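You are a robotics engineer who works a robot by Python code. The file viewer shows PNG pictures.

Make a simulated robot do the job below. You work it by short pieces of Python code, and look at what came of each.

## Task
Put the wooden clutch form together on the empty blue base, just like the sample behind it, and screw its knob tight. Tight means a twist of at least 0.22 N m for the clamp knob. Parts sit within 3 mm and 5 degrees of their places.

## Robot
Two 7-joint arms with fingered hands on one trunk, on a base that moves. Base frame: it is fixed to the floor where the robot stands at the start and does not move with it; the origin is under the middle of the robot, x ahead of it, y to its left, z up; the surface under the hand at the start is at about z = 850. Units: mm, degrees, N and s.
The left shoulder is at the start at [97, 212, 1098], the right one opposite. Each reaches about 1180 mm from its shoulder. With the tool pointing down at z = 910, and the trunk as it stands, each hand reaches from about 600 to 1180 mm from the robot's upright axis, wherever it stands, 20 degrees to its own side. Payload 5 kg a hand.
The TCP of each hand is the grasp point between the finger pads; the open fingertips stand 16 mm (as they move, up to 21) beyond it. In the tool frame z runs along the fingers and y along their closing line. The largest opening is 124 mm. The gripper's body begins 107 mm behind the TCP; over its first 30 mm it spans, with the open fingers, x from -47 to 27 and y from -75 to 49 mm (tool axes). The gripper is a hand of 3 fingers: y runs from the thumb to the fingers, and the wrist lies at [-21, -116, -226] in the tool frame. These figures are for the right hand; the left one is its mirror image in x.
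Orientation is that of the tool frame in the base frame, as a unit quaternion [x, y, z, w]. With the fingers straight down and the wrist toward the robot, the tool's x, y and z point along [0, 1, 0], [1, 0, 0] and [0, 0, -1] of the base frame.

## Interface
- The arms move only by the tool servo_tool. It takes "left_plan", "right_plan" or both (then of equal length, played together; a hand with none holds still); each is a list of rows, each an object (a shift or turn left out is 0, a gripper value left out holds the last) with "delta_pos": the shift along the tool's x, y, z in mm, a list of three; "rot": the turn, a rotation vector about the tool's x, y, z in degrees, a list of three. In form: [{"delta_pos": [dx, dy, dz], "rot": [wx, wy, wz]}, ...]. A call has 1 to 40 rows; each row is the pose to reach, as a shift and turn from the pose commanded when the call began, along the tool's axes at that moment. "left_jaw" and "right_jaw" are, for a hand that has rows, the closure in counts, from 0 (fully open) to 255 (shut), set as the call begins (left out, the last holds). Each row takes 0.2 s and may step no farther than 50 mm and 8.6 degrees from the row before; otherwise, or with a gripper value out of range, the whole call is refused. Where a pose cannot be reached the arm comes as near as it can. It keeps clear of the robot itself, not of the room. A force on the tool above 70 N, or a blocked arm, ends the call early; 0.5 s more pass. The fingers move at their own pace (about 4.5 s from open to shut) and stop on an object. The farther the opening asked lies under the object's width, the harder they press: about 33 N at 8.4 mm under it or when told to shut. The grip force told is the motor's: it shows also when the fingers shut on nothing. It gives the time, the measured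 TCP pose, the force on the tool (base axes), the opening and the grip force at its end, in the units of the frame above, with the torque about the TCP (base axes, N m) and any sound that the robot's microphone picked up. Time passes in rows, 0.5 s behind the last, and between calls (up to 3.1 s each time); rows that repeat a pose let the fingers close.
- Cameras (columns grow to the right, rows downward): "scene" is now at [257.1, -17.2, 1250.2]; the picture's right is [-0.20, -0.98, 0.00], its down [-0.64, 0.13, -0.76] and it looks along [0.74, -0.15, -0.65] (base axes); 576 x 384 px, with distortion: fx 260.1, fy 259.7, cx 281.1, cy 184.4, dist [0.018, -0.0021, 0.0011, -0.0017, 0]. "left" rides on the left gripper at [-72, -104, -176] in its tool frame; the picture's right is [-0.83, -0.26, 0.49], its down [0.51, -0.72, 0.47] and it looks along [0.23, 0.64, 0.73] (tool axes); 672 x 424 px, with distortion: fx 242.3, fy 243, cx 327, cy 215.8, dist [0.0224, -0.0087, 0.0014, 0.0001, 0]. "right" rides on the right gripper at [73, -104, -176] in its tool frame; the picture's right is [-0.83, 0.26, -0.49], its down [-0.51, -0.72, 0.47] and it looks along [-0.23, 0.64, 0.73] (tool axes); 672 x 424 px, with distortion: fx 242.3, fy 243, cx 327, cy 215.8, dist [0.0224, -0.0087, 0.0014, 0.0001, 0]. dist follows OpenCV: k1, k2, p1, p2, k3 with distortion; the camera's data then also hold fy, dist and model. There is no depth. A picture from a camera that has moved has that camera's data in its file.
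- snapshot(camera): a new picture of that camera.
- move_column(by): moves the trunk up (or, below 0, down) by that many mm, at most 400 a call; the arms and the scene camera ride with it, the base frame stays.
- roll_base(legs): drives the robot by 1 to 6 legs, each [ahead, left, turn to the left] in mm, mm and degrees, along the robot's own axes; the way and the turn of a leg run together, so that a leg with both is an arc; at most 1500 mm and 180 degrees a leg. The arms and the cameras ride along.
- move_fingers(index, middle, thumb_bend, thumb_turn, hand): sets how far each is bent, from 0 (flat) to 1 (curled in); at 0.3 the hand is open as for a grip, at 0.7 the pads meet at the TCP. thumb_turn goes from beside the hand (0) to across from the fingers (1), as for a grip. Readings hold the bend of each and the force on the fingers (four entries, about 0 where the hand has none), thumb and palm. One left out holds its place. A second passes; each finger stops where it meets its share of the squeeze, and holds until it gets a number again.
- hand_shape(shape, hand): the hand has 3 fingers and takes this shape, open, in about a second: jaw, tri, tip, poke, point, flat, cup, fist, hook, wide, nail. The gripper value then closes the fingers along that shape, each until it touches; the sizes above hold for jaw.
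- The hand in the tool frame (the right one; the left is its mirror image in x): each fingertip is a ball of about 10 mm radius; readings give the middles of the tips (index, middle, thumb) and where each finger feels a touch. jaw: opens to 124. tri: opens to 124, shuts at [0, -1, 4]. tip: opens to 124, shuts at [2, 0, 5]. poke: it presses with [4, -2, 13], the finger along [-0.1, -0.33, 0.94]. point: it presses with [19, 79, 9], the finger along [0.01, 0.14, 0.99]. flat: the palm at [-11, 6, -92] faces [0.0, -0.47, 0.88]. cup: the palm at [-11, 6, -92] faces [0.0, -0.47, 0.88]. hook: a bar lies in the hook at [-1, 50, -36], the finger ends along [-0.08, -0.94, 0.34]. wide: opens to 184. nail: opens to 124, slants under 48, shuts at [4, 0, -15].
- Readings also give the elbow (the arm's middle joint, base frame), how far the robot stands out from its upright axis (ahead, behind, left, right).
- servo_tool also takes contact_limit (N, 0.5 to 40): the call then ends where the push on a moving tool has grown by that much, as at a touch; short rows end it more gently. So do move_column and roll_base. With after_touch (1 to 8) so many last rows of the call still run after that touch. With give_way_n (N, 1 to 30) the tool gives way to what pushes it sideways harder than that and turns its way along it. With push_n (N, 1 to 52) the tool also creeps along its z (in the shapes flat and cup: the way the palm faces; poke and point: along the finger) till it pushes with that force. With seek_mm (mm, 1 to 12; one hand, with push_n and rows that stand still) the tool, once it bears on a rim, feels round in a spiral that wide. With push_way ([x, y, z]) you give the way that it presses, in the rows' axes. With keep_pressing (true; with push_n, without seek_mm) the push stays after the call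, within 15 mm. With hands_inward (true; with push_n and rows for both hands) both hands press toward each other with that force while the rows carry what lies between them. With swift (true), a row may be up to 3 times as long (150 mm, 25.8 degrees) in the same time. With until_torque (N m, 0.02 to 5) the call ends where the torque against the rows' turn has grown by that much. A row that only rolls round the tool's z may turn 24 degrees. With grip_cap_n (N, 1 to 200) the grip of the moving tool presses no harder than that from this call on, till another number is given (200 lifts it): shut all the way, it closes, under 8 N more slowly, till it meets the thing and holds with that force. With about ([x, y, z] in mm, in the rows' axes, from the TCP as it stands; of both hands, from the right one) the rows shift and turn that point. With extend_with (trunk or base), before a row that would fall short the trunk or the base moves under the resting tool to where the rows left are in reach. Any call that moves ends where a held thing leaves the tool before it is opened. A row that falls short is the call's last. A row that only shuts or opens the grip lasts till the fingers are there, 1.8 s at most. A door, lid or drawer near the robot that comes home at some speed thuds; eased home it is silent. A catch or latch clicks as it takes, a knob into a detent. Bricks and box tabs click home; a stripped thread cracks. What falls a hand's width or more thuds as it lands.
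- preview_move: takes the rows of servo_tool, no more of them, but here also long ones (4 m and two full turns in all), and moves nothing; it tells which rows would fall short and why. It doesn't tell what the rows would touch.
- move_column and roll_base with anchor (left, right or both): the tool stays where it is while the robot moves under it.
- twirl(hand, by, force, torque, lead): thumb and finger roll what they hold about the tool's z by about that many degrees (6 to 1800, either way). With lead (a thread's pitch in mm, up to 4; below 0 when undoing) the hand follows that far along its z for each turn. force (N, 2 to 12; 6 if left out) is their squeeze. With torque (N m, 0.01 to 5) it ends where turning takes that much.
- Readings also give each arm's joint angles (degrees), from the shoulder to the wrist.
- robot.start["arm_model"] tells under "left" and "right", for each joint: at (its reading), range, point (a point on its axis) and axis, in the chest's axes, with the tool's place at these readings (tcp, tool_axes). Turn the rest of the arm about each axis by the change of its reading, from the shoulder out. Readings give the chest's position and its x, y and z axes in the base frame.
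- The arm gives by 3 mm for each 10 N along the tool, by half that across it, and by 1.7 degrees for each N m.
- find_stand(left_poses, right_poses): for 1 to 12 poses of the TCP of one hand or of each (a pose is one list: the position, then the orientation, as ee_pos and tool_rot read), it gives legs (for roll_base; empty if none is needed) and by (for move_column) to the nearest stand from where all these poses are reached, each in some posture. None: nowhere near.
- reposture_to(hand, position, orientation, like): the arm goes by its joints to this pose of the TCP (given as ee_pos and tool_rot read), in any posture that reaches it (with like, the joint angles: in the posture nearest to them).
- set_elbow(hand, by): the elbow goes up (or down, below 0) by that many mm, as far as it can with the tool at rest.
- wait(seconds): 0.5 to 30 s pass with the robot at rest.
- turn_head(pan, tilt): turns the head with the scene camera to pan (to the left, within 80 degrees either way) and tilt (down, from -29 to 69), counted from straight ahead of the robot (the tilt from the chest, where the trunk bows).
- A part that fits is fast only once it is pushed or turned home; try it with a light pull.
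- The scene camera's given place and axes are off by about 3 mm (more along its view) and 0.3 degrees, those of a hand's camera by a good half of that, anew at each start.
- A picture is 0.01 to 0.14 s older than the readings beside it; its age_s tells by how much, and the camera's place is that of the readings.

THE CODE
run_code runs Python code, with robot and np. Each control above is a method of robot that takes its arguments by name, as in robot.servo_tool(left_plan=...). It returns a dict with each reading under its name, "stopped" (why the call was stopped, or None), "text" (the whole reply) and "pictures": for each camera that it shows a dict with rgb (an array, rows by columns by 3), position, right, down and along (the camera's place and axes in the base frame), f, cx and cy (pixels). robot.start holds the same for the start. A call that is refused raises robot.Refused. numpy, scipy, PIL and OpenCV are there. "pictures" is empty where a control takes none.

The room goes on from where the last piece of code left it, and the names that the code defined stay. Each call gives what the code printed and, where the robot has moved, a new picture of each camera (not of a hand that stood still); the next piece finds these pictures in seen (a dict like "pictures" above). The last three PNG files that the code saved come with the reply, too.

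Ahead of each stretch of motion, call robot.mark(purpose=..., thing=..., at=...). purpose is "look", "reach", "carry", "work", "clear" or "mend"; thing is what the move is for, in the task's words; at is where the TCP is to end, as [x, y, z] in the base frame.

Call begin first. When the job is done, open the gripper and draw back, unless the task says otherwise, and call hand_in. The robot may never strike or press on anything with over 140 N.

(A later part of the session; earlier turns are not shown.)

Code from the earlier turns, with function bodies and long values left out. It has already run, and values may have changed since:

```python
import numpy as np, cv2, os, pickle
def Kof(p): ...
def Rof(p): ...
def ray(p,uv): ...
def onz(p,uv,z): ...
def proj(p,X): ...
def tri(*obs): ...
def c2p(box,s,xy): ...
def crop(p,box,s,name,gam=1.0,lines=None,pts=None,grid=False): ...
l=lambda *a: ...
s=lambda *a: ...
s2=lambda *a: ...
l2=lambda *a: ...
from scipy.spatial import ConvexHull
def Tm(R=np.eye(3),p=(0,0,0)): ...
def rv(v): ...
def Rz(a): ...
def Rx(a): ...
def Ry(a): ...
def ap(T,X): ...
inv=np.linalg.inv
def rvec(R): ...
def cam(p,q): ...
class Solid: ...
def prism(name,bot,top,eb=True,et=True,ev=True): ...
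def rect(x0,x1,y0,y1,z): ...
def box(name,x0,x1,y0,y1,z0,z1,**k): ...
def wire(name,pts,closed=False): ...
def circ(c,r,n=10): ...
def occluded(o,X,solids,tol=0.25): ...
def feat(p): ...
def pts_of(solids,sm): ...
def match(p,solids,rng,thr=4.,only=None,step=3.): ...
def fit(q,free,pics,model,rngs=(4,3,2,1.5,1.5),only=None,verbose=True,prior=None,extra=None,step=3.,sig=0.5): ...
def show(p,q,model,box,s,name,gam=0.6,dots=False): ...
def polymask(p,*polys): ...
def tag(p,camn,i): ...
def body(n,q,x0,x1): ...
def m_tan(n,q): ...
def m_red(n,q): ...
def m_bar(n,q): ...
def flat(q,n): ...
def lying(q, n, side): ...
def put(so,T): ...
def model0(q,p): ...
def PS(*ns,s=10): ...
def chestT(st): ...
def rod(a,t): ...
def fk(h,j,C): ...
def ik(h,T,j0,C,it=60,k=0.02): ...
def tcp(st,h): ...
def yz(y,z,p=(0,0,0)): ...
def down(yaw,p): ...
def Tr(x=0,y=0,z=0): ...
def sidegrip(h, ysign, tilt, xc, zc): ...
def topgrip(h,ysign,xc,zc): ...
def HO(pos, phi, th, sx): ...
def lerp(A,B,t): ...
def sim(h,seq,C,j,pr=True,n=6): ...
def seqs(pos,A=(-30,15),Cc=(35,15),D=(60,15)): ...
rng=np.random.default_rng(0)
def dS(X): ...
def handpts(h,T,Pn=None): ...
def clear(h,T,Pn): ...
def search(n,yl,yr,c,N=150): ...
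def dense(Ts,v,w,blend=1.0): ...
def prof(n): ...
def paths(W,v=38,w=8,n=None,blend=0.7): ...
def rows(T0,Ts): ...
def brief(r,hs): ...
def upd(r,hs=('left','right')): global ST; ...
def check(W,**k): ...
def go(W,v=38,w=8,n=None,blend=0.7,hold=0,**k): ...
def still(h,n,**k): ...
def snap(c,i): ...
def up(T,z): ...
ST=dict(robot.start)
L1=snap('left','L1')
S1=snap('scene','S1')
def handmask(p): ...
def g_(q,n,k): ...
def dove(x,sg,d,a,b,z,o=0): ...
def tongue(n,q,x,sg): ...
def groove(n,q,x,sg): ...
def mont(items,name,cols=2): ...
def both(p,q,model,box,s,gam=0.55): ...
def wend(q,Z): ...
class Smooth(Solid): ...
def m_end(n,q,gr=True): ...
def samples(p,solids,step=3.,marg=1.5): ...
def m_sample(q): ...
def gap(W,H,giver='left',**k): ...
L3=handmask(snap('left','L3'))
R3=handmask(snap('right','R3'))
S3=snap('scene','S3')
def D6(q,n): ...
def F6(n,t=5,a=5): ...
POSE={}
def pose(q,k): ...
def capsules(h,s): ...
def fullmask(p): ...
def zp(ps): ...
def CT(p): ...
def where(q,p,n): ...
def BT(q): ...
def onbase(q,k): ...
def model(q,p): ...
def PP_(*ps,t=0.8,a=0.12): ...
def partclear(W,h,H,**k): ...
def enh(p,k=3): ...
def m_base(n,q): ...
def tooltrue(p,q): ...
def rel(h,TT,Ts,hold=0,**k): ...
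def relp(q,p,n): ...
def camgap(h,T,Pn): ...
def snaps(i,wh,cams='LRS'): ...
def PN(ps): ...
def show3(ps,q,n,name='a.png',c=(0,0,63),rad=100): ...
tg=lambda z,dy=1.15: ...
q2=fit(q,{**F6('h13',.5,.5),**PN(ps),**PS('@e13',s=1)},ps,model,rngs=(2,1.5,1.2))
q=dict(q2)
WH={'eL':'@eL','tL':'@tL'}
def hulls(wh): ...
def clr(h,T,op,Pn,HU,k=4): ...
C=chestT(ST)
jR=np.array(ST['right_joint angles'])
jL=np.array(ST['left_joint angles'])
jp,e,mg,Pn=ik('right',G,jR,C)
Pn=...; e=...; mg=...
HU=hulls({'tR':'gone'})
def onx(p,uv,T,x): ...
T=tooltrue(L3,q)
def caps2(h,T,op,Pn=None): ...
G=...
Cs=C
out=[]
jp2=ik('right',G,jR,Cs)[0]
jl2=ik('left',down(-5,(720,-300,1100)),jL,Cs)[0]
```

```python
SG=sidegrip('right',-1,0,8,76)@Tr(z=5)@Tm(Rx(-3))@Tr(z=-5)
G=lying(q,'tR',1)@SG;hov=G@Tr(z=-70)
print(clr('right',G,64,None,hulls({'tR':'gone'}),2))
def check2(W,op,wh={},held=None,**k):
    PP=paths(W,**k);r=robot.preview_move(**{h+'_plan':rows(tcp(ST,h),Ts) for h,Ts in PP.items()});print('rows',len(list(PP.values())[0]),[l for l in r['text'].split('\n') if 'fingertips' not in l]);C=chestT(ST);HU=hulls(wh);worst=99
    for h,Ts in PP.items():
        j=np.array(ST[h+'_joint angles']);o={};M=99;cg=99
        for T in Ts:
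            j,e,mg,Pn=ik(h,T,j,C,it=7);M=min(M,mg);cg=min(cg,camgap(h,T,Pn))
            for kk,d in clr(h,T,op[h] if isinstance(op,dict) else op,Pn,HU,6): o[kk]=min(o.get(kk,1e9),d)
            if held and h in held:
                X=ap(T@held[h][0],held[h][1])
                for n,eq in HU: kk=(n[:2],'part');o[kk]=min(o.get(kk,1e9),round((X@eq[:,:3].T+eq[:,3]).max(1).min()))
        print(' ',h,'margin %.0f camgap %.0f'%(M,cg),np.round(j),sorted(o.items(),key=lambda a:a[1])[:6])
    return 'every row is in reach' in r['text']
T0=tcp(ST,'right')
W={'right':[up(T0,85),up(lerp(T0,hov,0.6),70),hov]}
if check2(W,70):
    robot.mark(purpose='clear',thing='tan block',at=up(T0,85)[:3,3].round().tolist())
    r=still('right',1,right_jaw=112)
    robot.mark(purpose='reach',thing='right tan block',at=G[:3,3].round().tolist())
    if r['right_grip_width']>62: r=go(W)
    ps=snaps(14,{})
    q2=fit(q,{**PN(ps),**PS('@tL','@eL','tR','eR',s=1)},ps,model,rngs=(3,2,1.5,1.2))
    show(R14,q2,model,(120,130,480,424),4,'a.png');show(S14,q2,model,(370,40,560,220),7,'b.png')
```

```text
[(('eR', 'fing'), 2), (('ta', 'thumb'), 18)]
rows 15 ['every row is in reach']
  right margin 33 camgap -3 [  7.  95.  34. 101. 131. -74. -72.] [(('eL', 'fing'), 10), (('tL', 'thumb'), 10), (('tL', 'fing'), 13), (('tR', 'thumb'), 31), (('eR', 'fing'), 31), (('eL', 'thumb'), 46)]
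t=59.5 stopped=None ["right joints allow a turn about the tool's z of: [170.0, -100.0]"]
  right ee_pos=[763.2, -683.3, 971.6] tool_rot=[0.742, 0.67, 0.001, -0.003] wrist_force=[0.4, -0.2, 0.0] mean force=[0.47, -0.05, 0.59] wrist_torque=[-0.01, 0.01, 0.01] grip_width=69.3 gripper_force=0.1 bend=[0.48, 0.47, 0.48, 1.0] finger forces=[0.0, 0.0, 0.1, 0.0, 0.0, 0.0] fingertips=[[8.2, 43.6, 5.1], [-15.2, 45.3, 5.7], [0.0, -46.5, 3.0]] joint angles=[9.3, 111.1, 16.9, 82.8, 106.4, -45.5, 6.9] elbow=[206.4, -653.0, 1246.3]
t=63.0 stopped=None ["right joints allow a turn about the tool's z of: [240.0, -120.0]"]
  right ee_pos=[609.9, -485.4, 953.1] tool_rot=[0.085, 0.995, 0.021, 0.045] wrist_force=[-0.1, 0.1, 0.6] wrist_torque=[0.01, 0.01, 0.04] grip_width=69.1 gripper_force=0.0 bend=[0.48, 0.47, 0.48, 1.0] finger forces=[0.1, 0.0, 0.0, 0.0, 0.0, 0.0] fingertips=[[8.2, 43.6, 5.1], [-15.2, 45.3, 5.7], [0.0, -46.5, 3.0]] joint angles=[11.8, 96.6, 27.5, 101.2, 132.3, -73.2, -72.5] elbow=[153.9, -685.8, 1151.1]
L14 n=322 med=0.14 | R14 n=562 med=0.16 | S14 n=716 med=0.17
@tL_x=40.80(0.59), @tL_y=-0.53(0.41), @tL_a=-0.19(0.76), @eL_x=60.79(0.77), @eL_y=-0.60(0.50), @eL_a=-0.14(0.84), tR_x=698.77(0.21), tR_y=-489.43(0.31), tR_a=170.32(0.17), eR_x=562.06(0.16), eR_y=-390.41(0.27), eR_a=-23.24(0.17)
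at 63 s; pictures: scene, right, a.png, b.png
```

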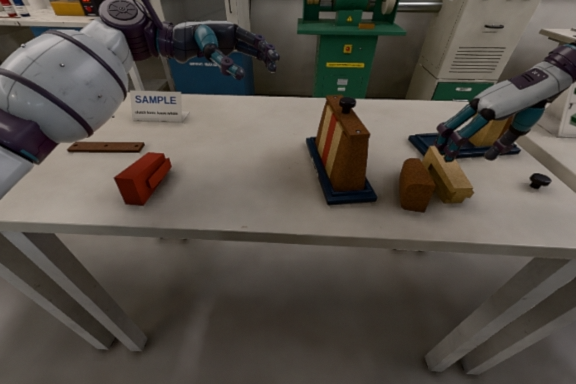

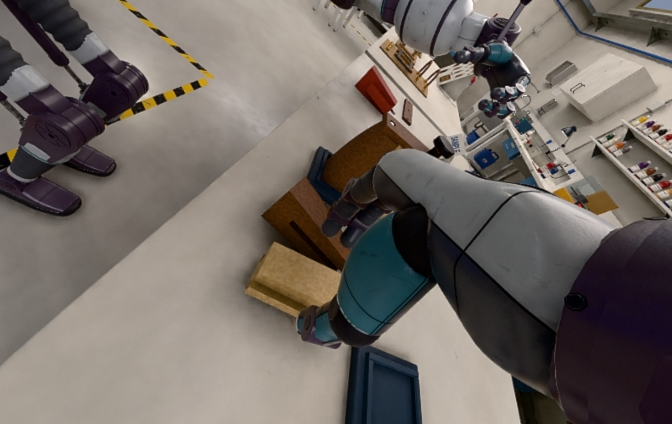

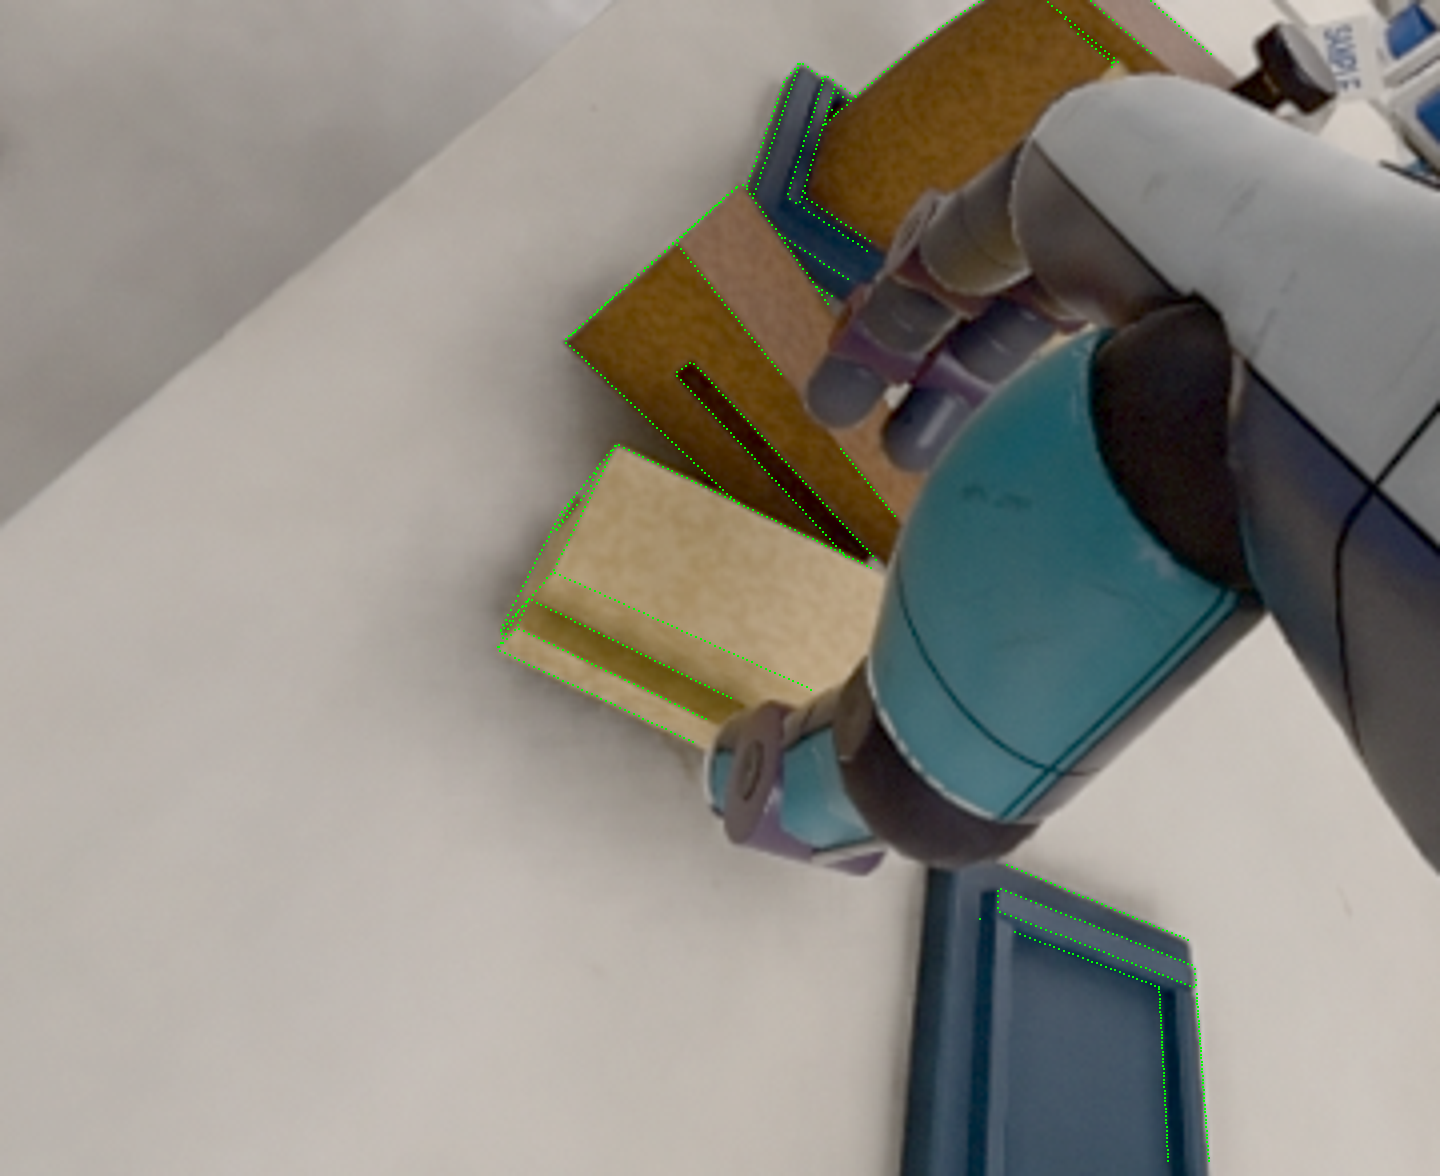

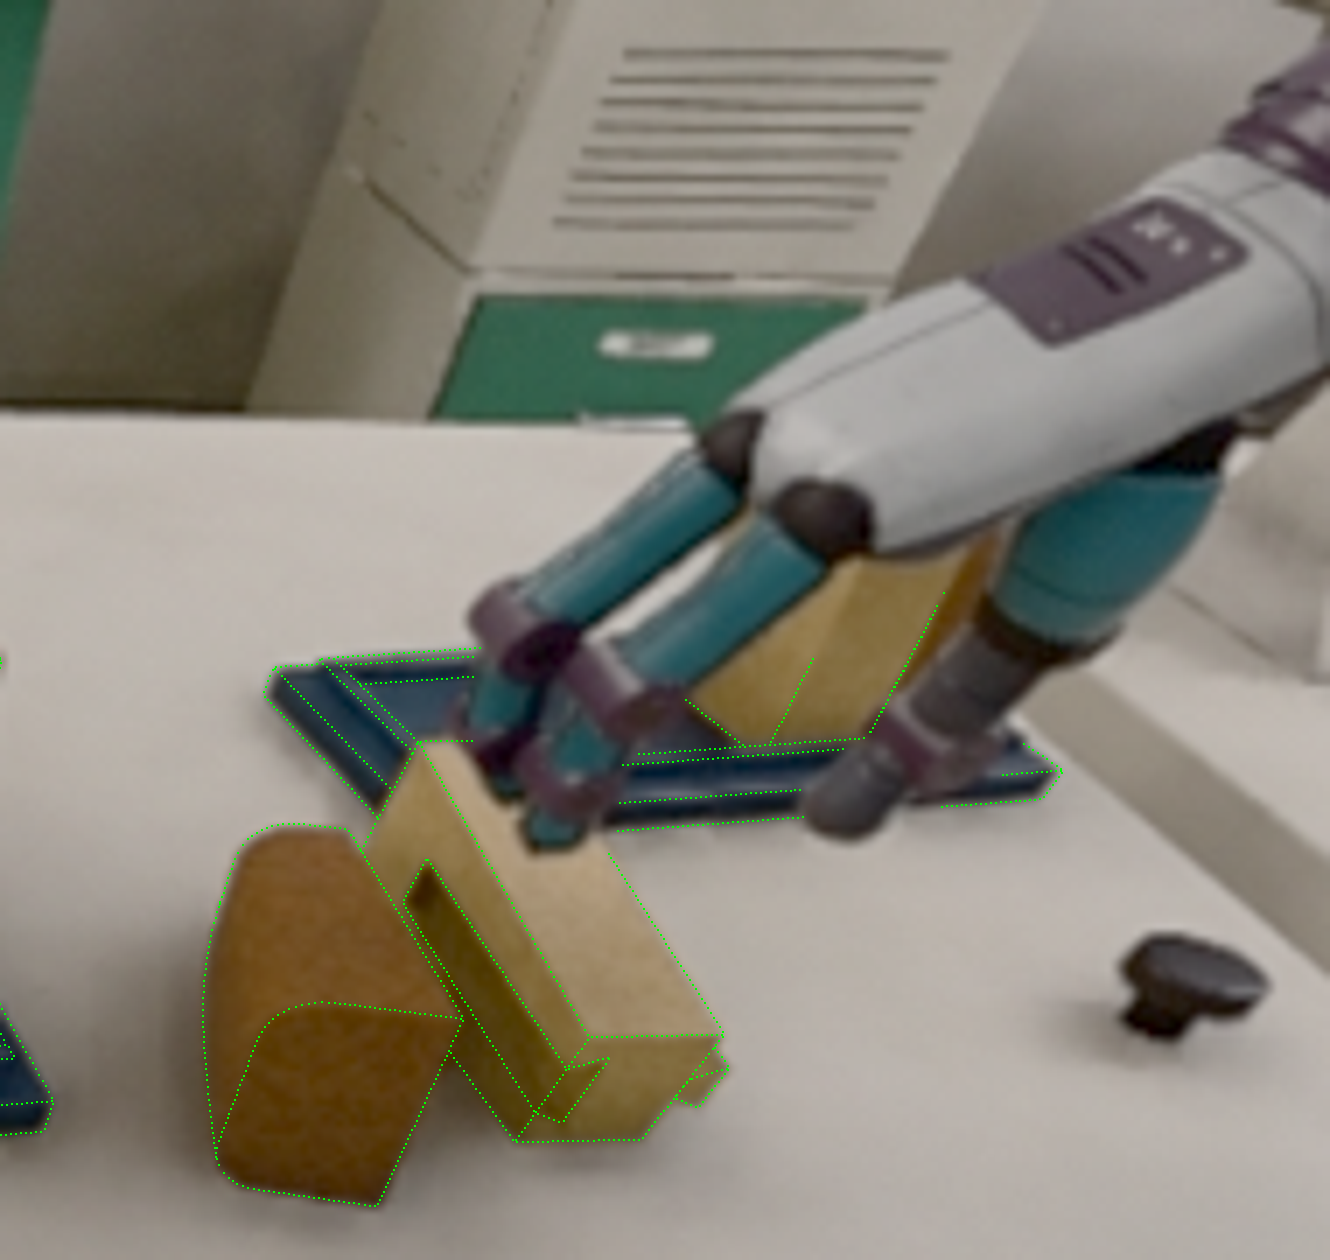

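```python
q=dict(q2);TT=tooltrue(R14,q);Lp=lying(q,'tR',1)
G=Lp@SG
Ts=[lerp(TT,Lp@Tr(y=42)@SG,t) for t in(0.35,0.75,1)]+[Lp@Tr(y=y)@SG for y in(34,26,18,11,5,1.5,0)]
robot.mark(purpose='reach',thing='right tan block',at=G[:3,3].round().tolist())
r=rel('right',TT,Ts,right_jaw=122,contact_limit=4)
if r['stopped'] is None: r=still('right',1,right_jaw=255)
POSE['h15']=Lp.copy();ps=snaps(15,{'tR':'h15'})
q2=fit(q,{**F6('h15',3,3),**PN(ps),**PS('eR',s=2)},ps,model,rngs=(4,2,1.5,1.2))
show3(ps,q2,'tR')
```

```text
t=66.2 stopped=None ["right joints allow a turn about the tool's z of: [240.0, -120.0]"]
  right ee_pos=[615.3, -486.1, 886.2] tool_rot=[0.086, 0.995, 0.022, 0.045] wrist_force=[0.2, -0.8, -0.1] wrist_torque=[0.05, 0.0, 0.01] grip_width=64.2 gripper_force=0.1 bend=[0.49, 0.5, 0.5, 1.0] finger forces=[0.0, 0.4, 0.0, 0.0, 0.1, 0.0] fingertips=[[7.7, 41.9, 5.0], [-15.6, 40.8, 4.3], [0.7, -43.4, 2.8]] touch=[None, [-17.8, 69.8, -13.8], None] joint angles=[6.3, 97.1, 25.0, 101.1, 132.8, -66.9, -77.5] elbow=[162.3, -682.4, 1145.9]
t=68.1 stopped=None ["right joints allow a turn about the tool's z of: [240.0, -120.0]"]
  right ee_pos=[615.4, -485.9, 886.2] tool_rot=[0.084, 0.995, 0.021, 0.046] wrist_force=[0.2, 1.1, -0.1] mean force=[0.07, 0.11, 0.21] wrist_torque=[-0.02, -0.08, 0.04] grip_width=40.9 gripper_force=33.5 bend=[0.58, 0.55, 0.57, 1.0] finger forces=[20.7, 9.3, 0.1, 0.0, 28.6, 0.0] fingertips=[[8.5, 28.4, 5.5], [-15.7, 34.3, 4.0], [1.3, -28.2, 3.3]] touch=[[8.2, 28.7, -0.9], [-21.6, 30.3, 15.2], [1.5, -20.4, 2.3]] joint angles=[6.3, 97.0, 25.0, 101.2, 132.6, -66.8, -77.5] elbow=[162.3, -682.4, 1145.9]
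L15 n=302 med=0.14 | R15 n=595 med=0.15 | S15 n=658 med=0.18
h15_t0=0.42(0.22), h15_t1=3.35(0.29), h15_t2=-0.20(0.18), h15_r0=-2.01(0.26), h15_r1=2.00(0.18), h15_r2=-6.64(0.30), eR_x=562.81(0.15), eR_y=-390.92(0.30), eR_a=-22.13(0.26)
at 68 s; pictures: scene, right, a.png
```

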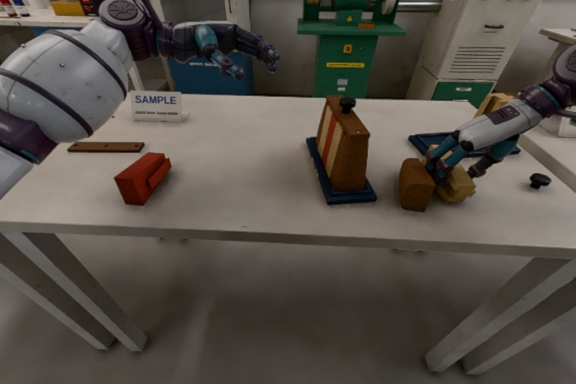

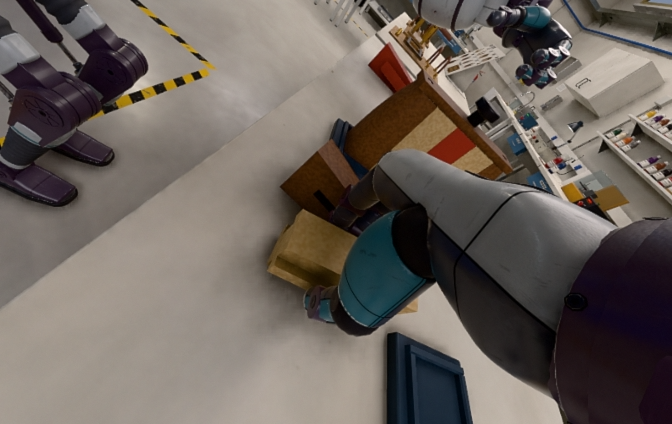

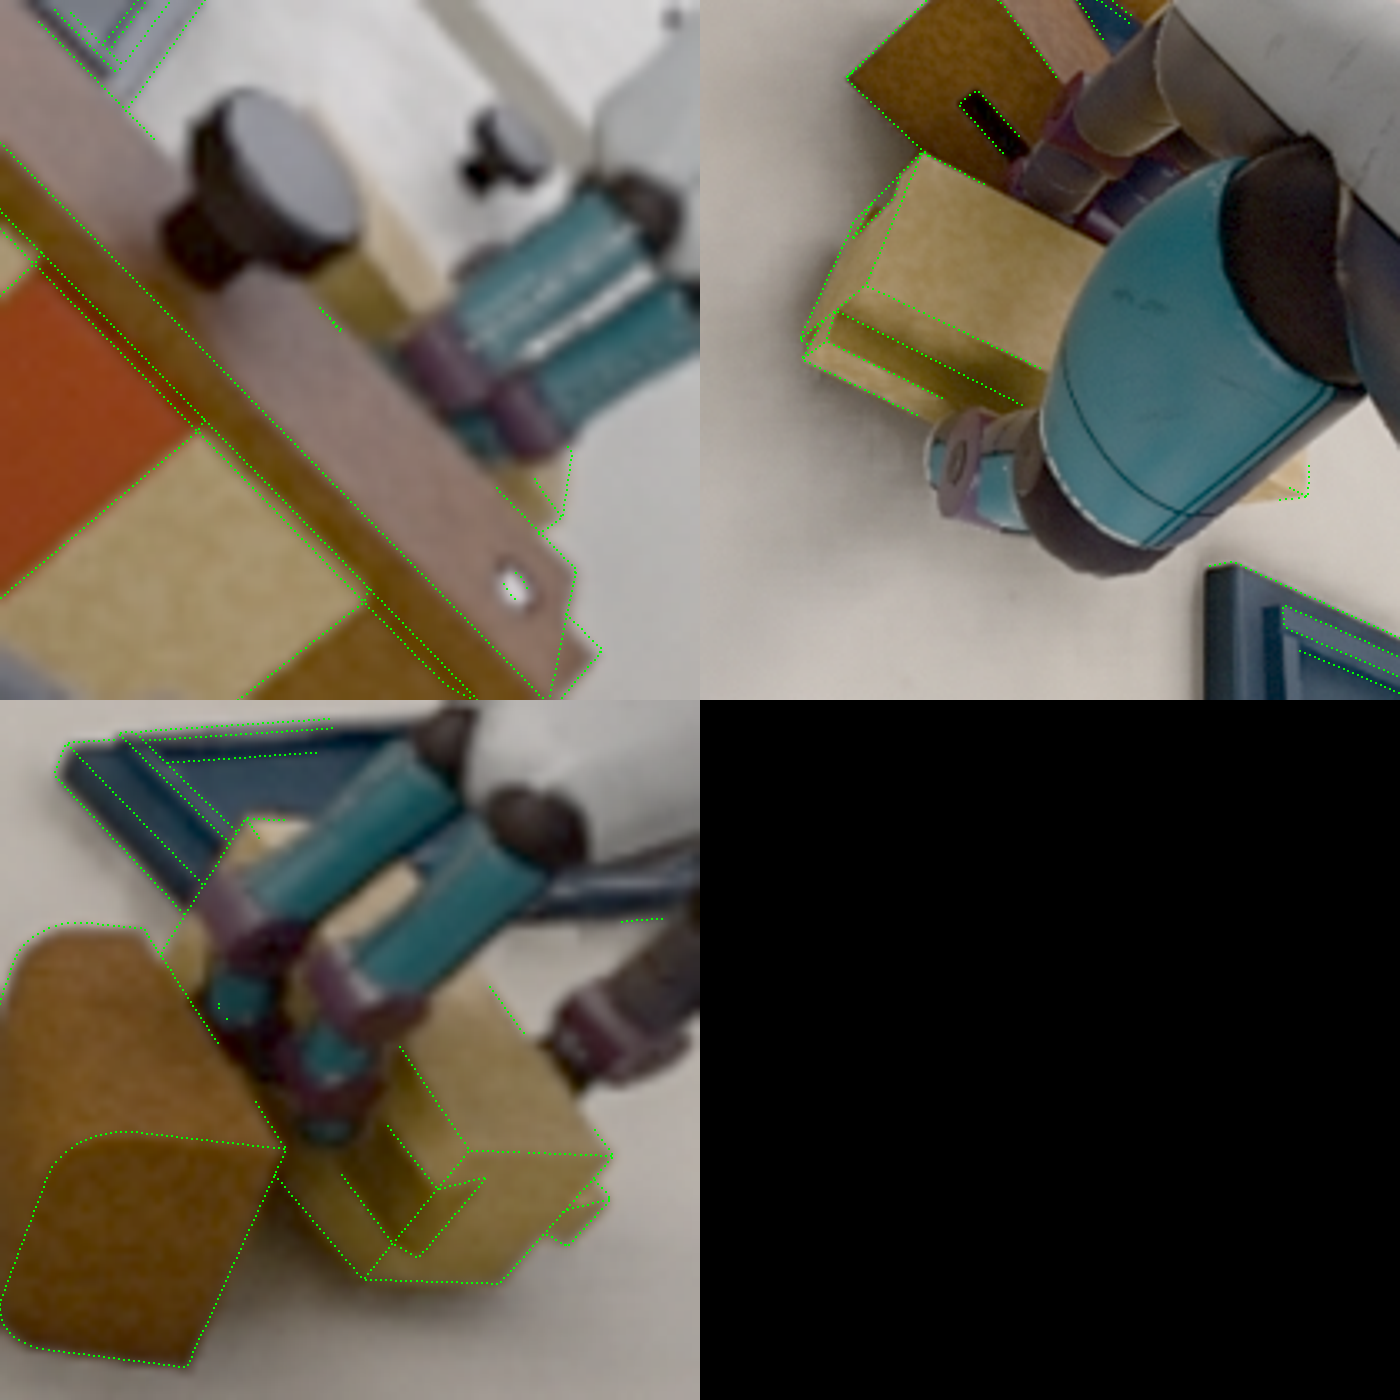

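```python
q=dict(q2);HRs=inv(tooltrue(R15,q))@pose(q,'h15')
print(ap(inv(HRs),ST['right_touch']),ap(inv(HRs),ST['right_fingertips']))
Hh=Tm(Rz(-8)@Rx(-60)@Rz(180),(765,-405,1080))
GL=topgrip('left',-1,0.5,101)
TRh=Hh@inv(HRs);TLp=Hh@GL@Tr(z=-62)
print(ap(GL,[[-8,36,5],[16,36,5],[0,-36,4]]))
VT=np.array(rect(-20,30,-35,35,0)+rect(-20,30,-24,24,126))
T0=tcp(ST,'right')
W={'right':[up(T0,100),TRh],'left':[up(lerp(tcp(ST,'left'),TLp,0.6),25),TLp]}
check2(W,dict(left=76,right=42),{'tR':'gone'},{'right':(HRs,VT)});gap(W,HRs,'right')
def hh(Tl,Tr_,ol,orr):
    a=caps2('left',Tl,ol);b=caps2('right',Tr_,orr);D=np.linalg.norm(a[1][:,None]-b[1][None],axis=2)-a[2][:,None]-b[2][None];i,j=np.unravel_index(D.argmin(),D.shape);return round(D.min()),a[0][i],b[0][j]
print(hh(Hh@GL,TRh,70,42),[hh(Hh@GL,TRh@Tr(z=-z),44,72) for z in(0,20,40,60)])
PPp=paths(W);print([hh(a,b,76,42)[0] for a,b in zip(PPp['left'],PPp['right'])])
j,e,mg,Pn=ik('left',Hh@GL,ik('left',TLp,jL,C)[0],C);print(np.round(j),e,mg,clr('left',Hh@GL,70,Pn,HU))
```

```text
[[-20.97   2.66  86.18]
 [-20.48 -12.49  55.85]
 [ 28.44   2.77  81.23]] [[-20.28  -3.71  86.29]
 [-25.39  -1.77  61.94]
 [ 36.29   2.26  81.3 ]]
[[-10.5 -36.  102. ]
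 [ 13.5 -36.  102. ]
 [ -2.5  36.  103. ]]
rows 16 ['every row is in reach']
  right margin 27 camgap -1 [ 10. 120.  33. 101. 117. -46.  45.] [(('eR', 'fing'), 13), (('ta', 'part'), 15), (('eR', 'part'), 24), (('B_', 'part'), 29), (('ta', 'thumb'), 35), (('Sk', 'part'), 37)]
  left margin 24 camgap 10 [139.   6. -75.  65. 110. -91. 147.] [(('rd', 'arm'), 37), (('ta', 'elbow'), 56), (('Sk', 'fing'), 57), (('Sb', 'fing'), 85), (('Sr', 'fing'), 94), (('St', 'fing'), 94)]
gap [381. 366. 347. 328. 313. 294. 263. 228. 194. 160. 127.  96.  65.  39.  20.  12.]
(21, 'thumb', 'palm') [(23, 'fing', 'fing'), (24, 'thumb', 'fing'), (22, 'thumb', 'fing'), (29, 'thumb', 'fing')]
[373, 360, 342, 316, 292, 270, 245, 222, 199, 177, 152, 129, 106, 83, 66, 57]
[138.   1. -77.  63. 108. -88. 148.] 3.478385461273147e-12 24.11982082169814 [(('Sk', 'fing'), 50), (('Sb', 'fing'), 82), (('Sr', 'fing'), 92), (('St', 'fing'), 92)]
at 68 s; pictures: scene
```

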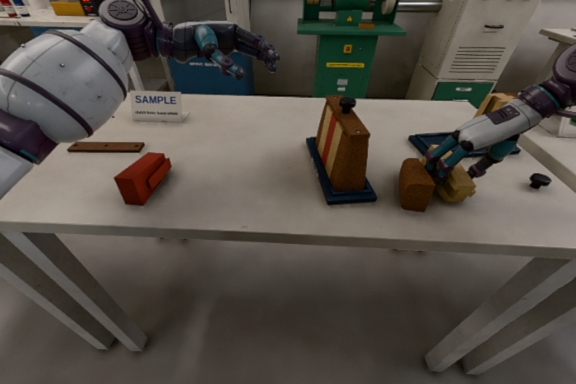

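```python
robot.mark(purpose='carry',thing='right tan block',at=TRh[:3,3].round().tolist())
r=go(W,n=17)
ps=snaps(16,{'tR':'h16'});POSE['h16']=tooltrue(R16,q)@HRs
q2=fit(q,{**F6('h16'),**PN(ps),**PS('eR','@tL','@eL',s=1)},ps,model,rngs=(5,3,2,1.5))
print(inv(tooltrue(L16,q2))@pose(q2,'h16')@GL);show3(ps,q2,'tR')
```

```text
t=72.0 stopped=None ["left joints allow a turn about the tool's z of: [120.0, -50.0]", "right joints allow a turn about the tool's z of: [140.0, -150.0]"]
  right ee_pos=[766.1, -337.6, 1123.7] tool_rot=[0.738, 0.628, 0.161, -0.186] wrist_force=[0.8, 0.3, -1.9] wrist_torque=[0.0, 0.03, -0.01] grip_width=37.2 gripper_force=33.3 bend=[0.57, 0.58, 0.58, 1.0] finger forces=[26.6, 5.6, 0.0, 0.0, 27.9, 0.1] fingertips=[[7.7, 30.1, 4.8], [-16.2, 29.7, 4.5], [0.1, -26.4, 2.9]] touch=[[5.9, 29.8, 4.3], [-16.8, 29.2, -5.1], [0.8, -19.9, 2.1]] joint angles=[18.3, 131.6, 15.1, 101.4, 136.6, -35.7, 32.6] elbow=[224.5, -562.7, 1397.0]
  left ee_pos=[787.0, -258.0, 1162.5] tool_rot=[0.061, 0.865, -0.497, -0.034] wrist_force=[0.1, 0.7, 0.6] wrist_torque=[0.01, -0.01, 0.0] grip_width=77.8 gripper_force=0.0 bend=[0.45, 0.45, 0.45, 1.0] finger forces=[0.0, 0.0, 0.0, 0.0, 0.1, 0.1] fingertips=[[-8.8, 48.1, 4.6], [15.3, 49.2, 4.9], [0.5, -49.4, 4.0]] joint angles=[147.5, 7.2, -89.8, 65.5, 122.5, -83.2, 142.9] elbow=[541.5, 234.4, 1276.2]
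L16 n=599 med=0.20 | R16 n=1027 med=0.19 | S16 n=953 med=0.19
h16_t0=-3.09(0.17), h16_t1=-2.73(0.17), h16_t2=-2.43(0.13), h16_r0=0.42(0.10), h16_r1=0.21(0.12), h16_r2=-0.55(0.22), eR_x=561.88(0.19), eR_y=-389.78(0.36), eR_a=-22.05(0.20), @tL_x=40.77(0.34), @tL_y=-0.86(0.28), @tL_a=-0.23(0.51), @eL_x=60.73(0.49), @eL_y=-0.82(0.37), @eL_a=0.38(0.66)
[[ 1.   -0.01 -0.01 -2.45]
 [ 0.01  1.   -0.    0.33]
 [ 0.01  0.    1.   62.61]
 [ 0.    0.    0.    1.  ]]
at 72 s; pictures: scene, right, left, a.png
```

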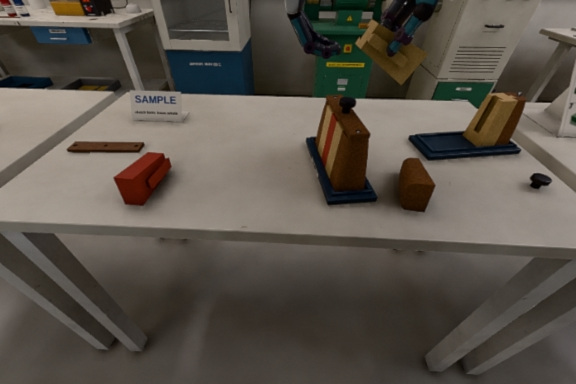

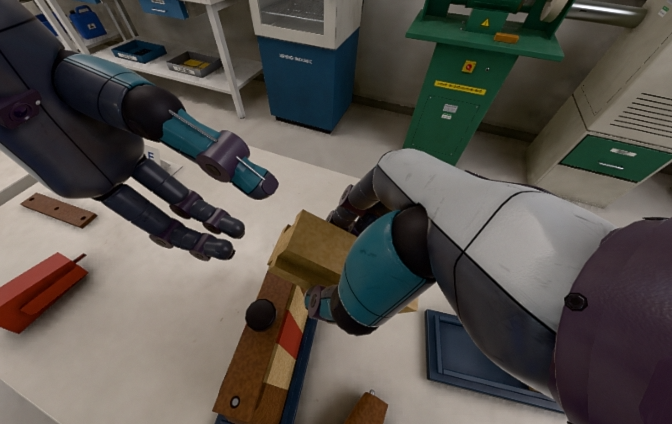

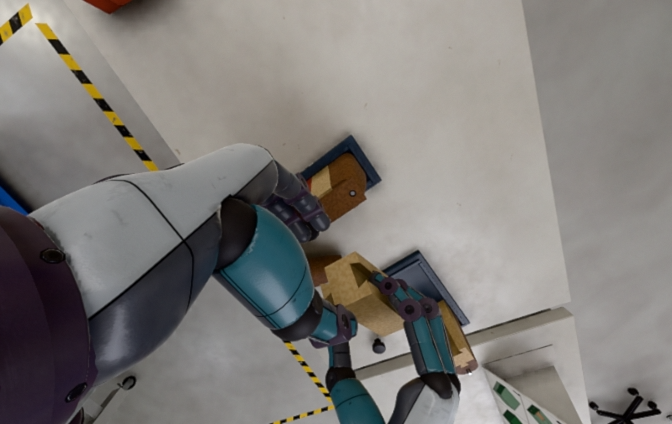

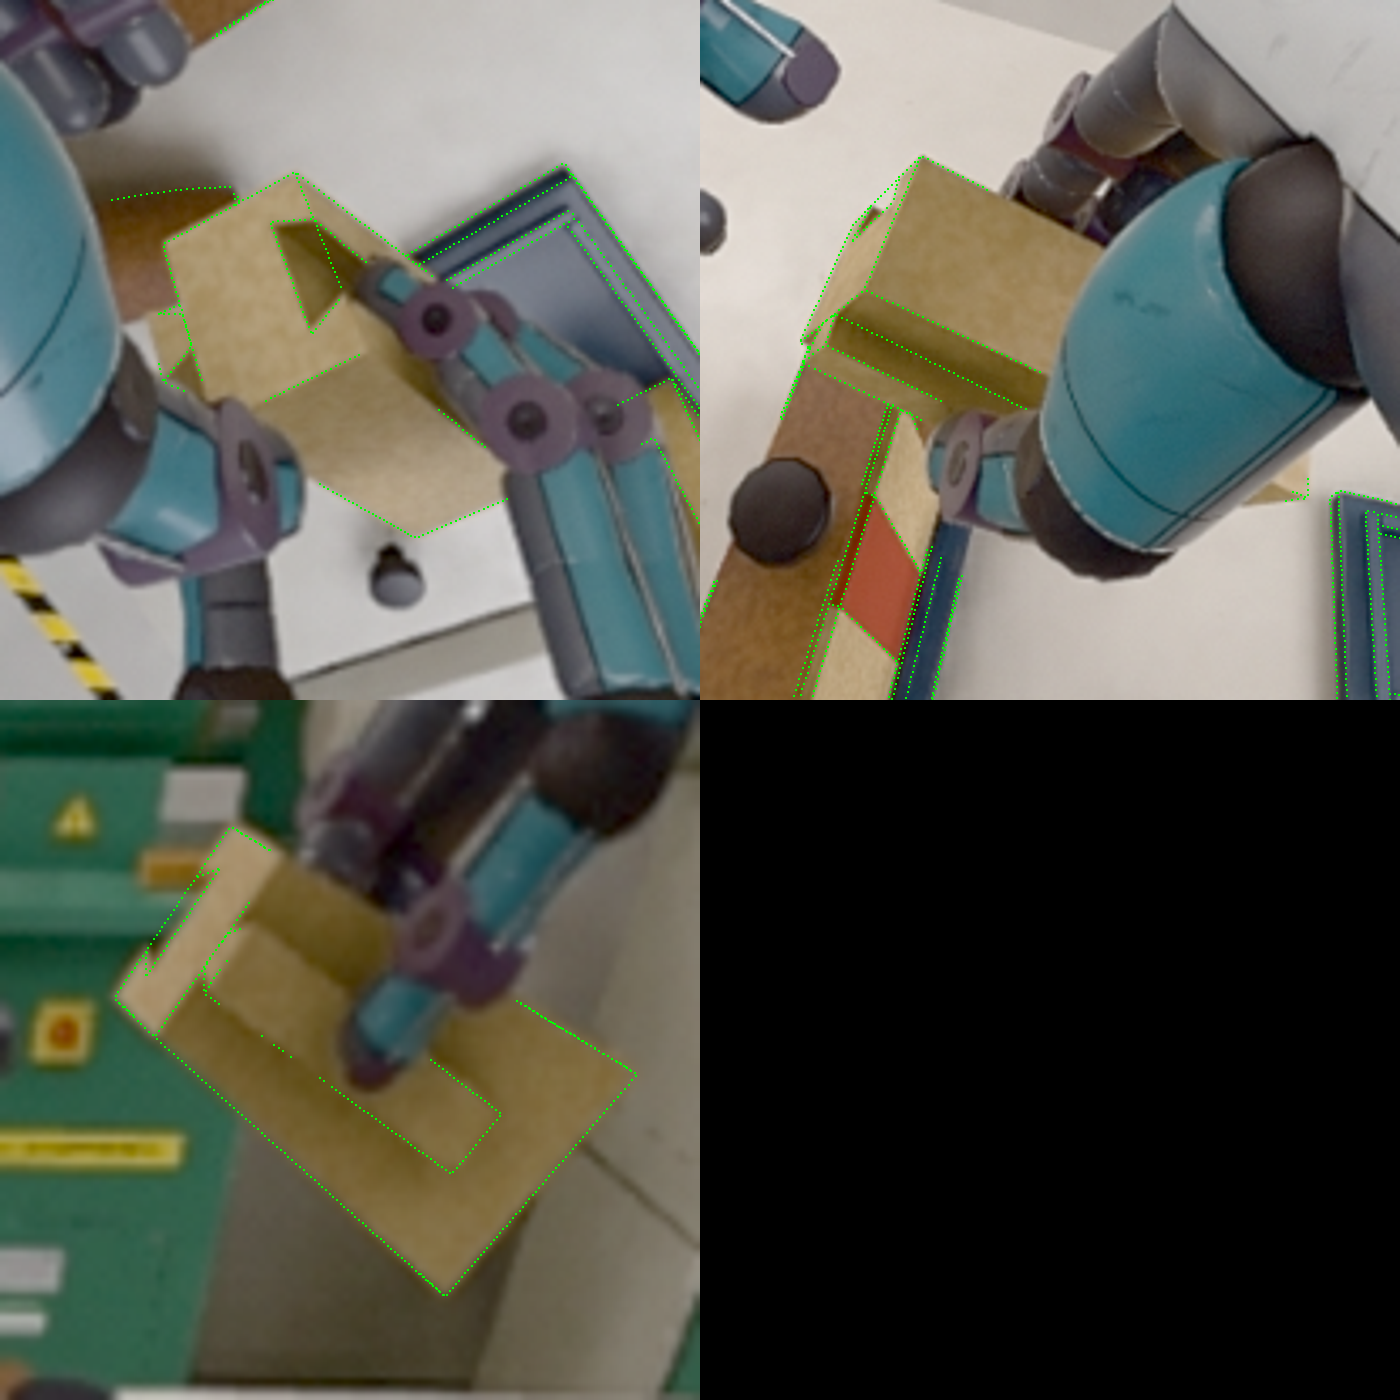

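```python
q=dict(q2);GL=topgrip('left',-1,0.5,99)
TLg=pose(q,'h16')@GL@Tr(y=0.2);TT=tooltrue(L16,q)
robot.mark(purpose='reach',thing='right tan block (hand-over)',at=TLg[:3,3].round().tolist())
r=rel('left',TT,[lerp(TT,TLg,t) for t in prof(5)[0]],left_jaw=112)
if r['stopped'] is None and np.linalg.norm(r['left_wrist_force'])<3:
    r=still('left',1,left_jaw=255);brief(r,['right'])
    ff=r['left_finger forces']
    if min(ff[0],ff[1],ff[4])>5:
        Tb=tcp(ST,'right')@Tr(z=-62)
        robot.mark(purpose='clear',thing='right tan block (hand-over)',at=Tb[:3,3].round().tolist())
        r=still('right',1,right_jaw=95)
        if r['right_grip_width']>68 and max(r['right_finger forces'])<1: r=go({'right':[Tb]},v=30);brief(r,['left'])
ps=snaps(17,{'tR':('L17','h17')})
POSE['h17']=inv(tooltrue(L17,q))@pose(q,'h16')
q2=fit(q,{**F6('h17'),**PN(ps)},ps,model,rngs=(4,2,1.5,1.2))
print(pose(q2,'h17'));show3(ps,q2,'tR')
```

```text
t=73.5 stopped=None ["left joints allow a turn about the tool's z of: [360.0, -50.0]"]
  left ee_pos=[783.7, -316.7, 1130.7] tool_rot=[0.063, 0.864, -0.499, -0.032] wrist_force=[0.3, 0.6, -0.4] wrist_torque=[-0.03, 0.01, -0.04] grip_width=70.2 gripper_force=0.0 bend=[0.48, 0.47, 0.47, 1.0] finger forces=[0.0, 0.0, 0.1, 0.0, 0.1, 0.0] fingertips=[[-7.7, 44.2, 4.8], [16.5, 45.5, 5.1], [-0.3, -45.8, 4.2]] joint angles=[145.8, 1.9, -90.9, 62.7, 121.3, -80.1, 143.8] elbow=[545.3, 192.3, 1264.3]
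t=75.2 stopped=None ["left joints allow a turn about the tool's z of: [360.0, -50.0]"]
  left ee_pos=[783.0, -317.0, 1129.5] tool_rot=[0.062, 0.864, -0.499, -0.031] wrist_force=[1.0, 0.6, 1.1] mean force=[0.17, -0.11, -0.09] wrist_torque=[0.01, 0.0, 0.0] grip_width=43.8 gripper_force=32.6 bend=[0.56, 0.55, 0.57, 1.0] finger forces=[20.6, 11.2, 0.0, 0.0, 30.7, 0.0] fingertips=[[-8.1, 31.4, 5.6], [15.0, 33.0, 5.5], [-0.2, -33.8, 3.5]] touch=[[-8.7, 25.5, 5.3], [15.8, 26.1, 4.6], [0.0, -27.2, 3.7]] joint angles=[145.8, 1.8, -90.9, 62.7, 121.2, -80.0, 143.9] elbow=[546.5, 192.2, 1261.8]
t=75.2 stopped=None ["left joints allow a turn about the tool's z of: [360.0, -50.0]"]
  right ee_pos=[766.0, -337.7, 1123.8] tool_rot=[0.737, 0.629, 0.161, -0.186] wrist_force=[-0.8, 0.6, -1.0] mean force=[-0.23, 0.01, -1.23] wrist_torque=[0.03, -0.02, 0.02] grip_width=37.2 gripper_force=33.2 bend=[0.57, 0.58, 0.58, 1.0] finger forces=[26.9, 5.7, 0.0, 0.0, 28.0, 0.0] fingertips=[[7.7, 30.1, 4.8], [-16.2, 29.7, 4.5], [0.1, -26.4, 2.9]] touch=[[6.8, 29.6, 4.0], [-16.6, 29.1, -5.0], [1.3, -19.6, 2.0]] joint angles=[18.3, 131.5, 15.1, 101.4, 136.6, -35.6, 32.5] elbow=[223.0, -566.0, 1395.5]
t=76.8 stopped=None ["right joints allow a turn about the tool's z of: [140.0, -150.0]"]
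  right ee_pos=[766.2, -337.8, 1123.7] tool_rot=[0.737, 0.63, 0.161, -0.186] wrist_force=[-0.8, 0.4, -0.4] mean force=[-0.28, -0.09, -0.36] wrist_torque=[0.03, -0.03, 0.01] grip_width=80.2 gripper_force=0.1 bend=[0.45, 0.45, 0.44, 0.99] finger forces=[0.1, 0.1, 0.1, 0.0, 0.1, 0.0] fingertips=[[7.8, 48.4, 5.1], [-15.4, 49.1, 4.9], [0.3, -49.6, 4.3]] joint angles=[18.2, 131.5, 15.1, 101.4, 136.5, -35.6, 32.5] elbow=[223.0, -566.0, 1395.5]
t=78.1 stopped=None ["right joints allow a turn about the tool's z of: [120.0, -130.0]"]
  right ee_pos=[766.0, -368.7, 1177.1] tool_rot=[0.737, 0.63, 0.161, -0.186] wrist_force=[-0.5, -0.5, 0.0] wrist_torque=[-0.01, -0.02, 0.03] grip_width=80.9 gripper_force=0.0 bend=[0.44, 0.45, 0.44, 0.99] finger forces=[0.1, 0.0, 0.1, 0.1, 0.0, 0.0] fingertips=[[7.8, 48.4, 5.1], [-15.9, 48.5, 4.6], [0.3, -49.6, 4.3]] joint angles=[20.1, 129.9, 17.8, 95.8, 138.1, -43.7, 29.6] elbow=[214.1, -571.2, 1391.3]
t=78.1 stopped=None ["right joints allow a turn about the tool's z of: [120.0, -130.0]"]
  left ee_pos=[782.9, -316.9, 1129.3] tool_rot=[0.064, 0.865, -0.497, -0.032] wrist_force=[0.8, -0.7, -0.5] wrist_torque=[0.1, 0.0, -0.01] grip_width=41.9 gripper_force=33.0 bend=[0.56, 0.56, 0.57, 1.0] finger forces=[20.8, 11.2, 0.0, 0.0, 30.5, 0.0] fingertips=[[-8.1, 31.4, 5.6], [16.6, 32.5, 4.7], [-1.1, -34.9, 3.9]] touch=[[-8.0, 25.1, 6.3], [16.4, 25.0, 6.4], [-1.1, -26.8, 4.1]] joint angles=[145.8, 1.8, -90.9, 62.7, 121.2, -80.1, 143.9] elbow=[545.5, 193.3, 1263.3]
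L17 n=673 med=0.16 | R17 n=1067 med=0.19 | S17 n=942 med=0.17
h17_t0=1.88(0.11), h17_t1=-0.23(0.17), h17_t2=2.54(0.32), h17_r0=-0.69(0.10), h17_r1=0.02(0.10), h17_r2=1.21(0.16)
[[  1.    -0.02   0.01   3.28]
 [ -0.02  -1.    -0.01  -0.  ]
 [  0.01   0.01  -1.   102.85]
 [  0.     0.     0.     1.  ]]
at 78 s; pictures: scene, right, left, a.png
```

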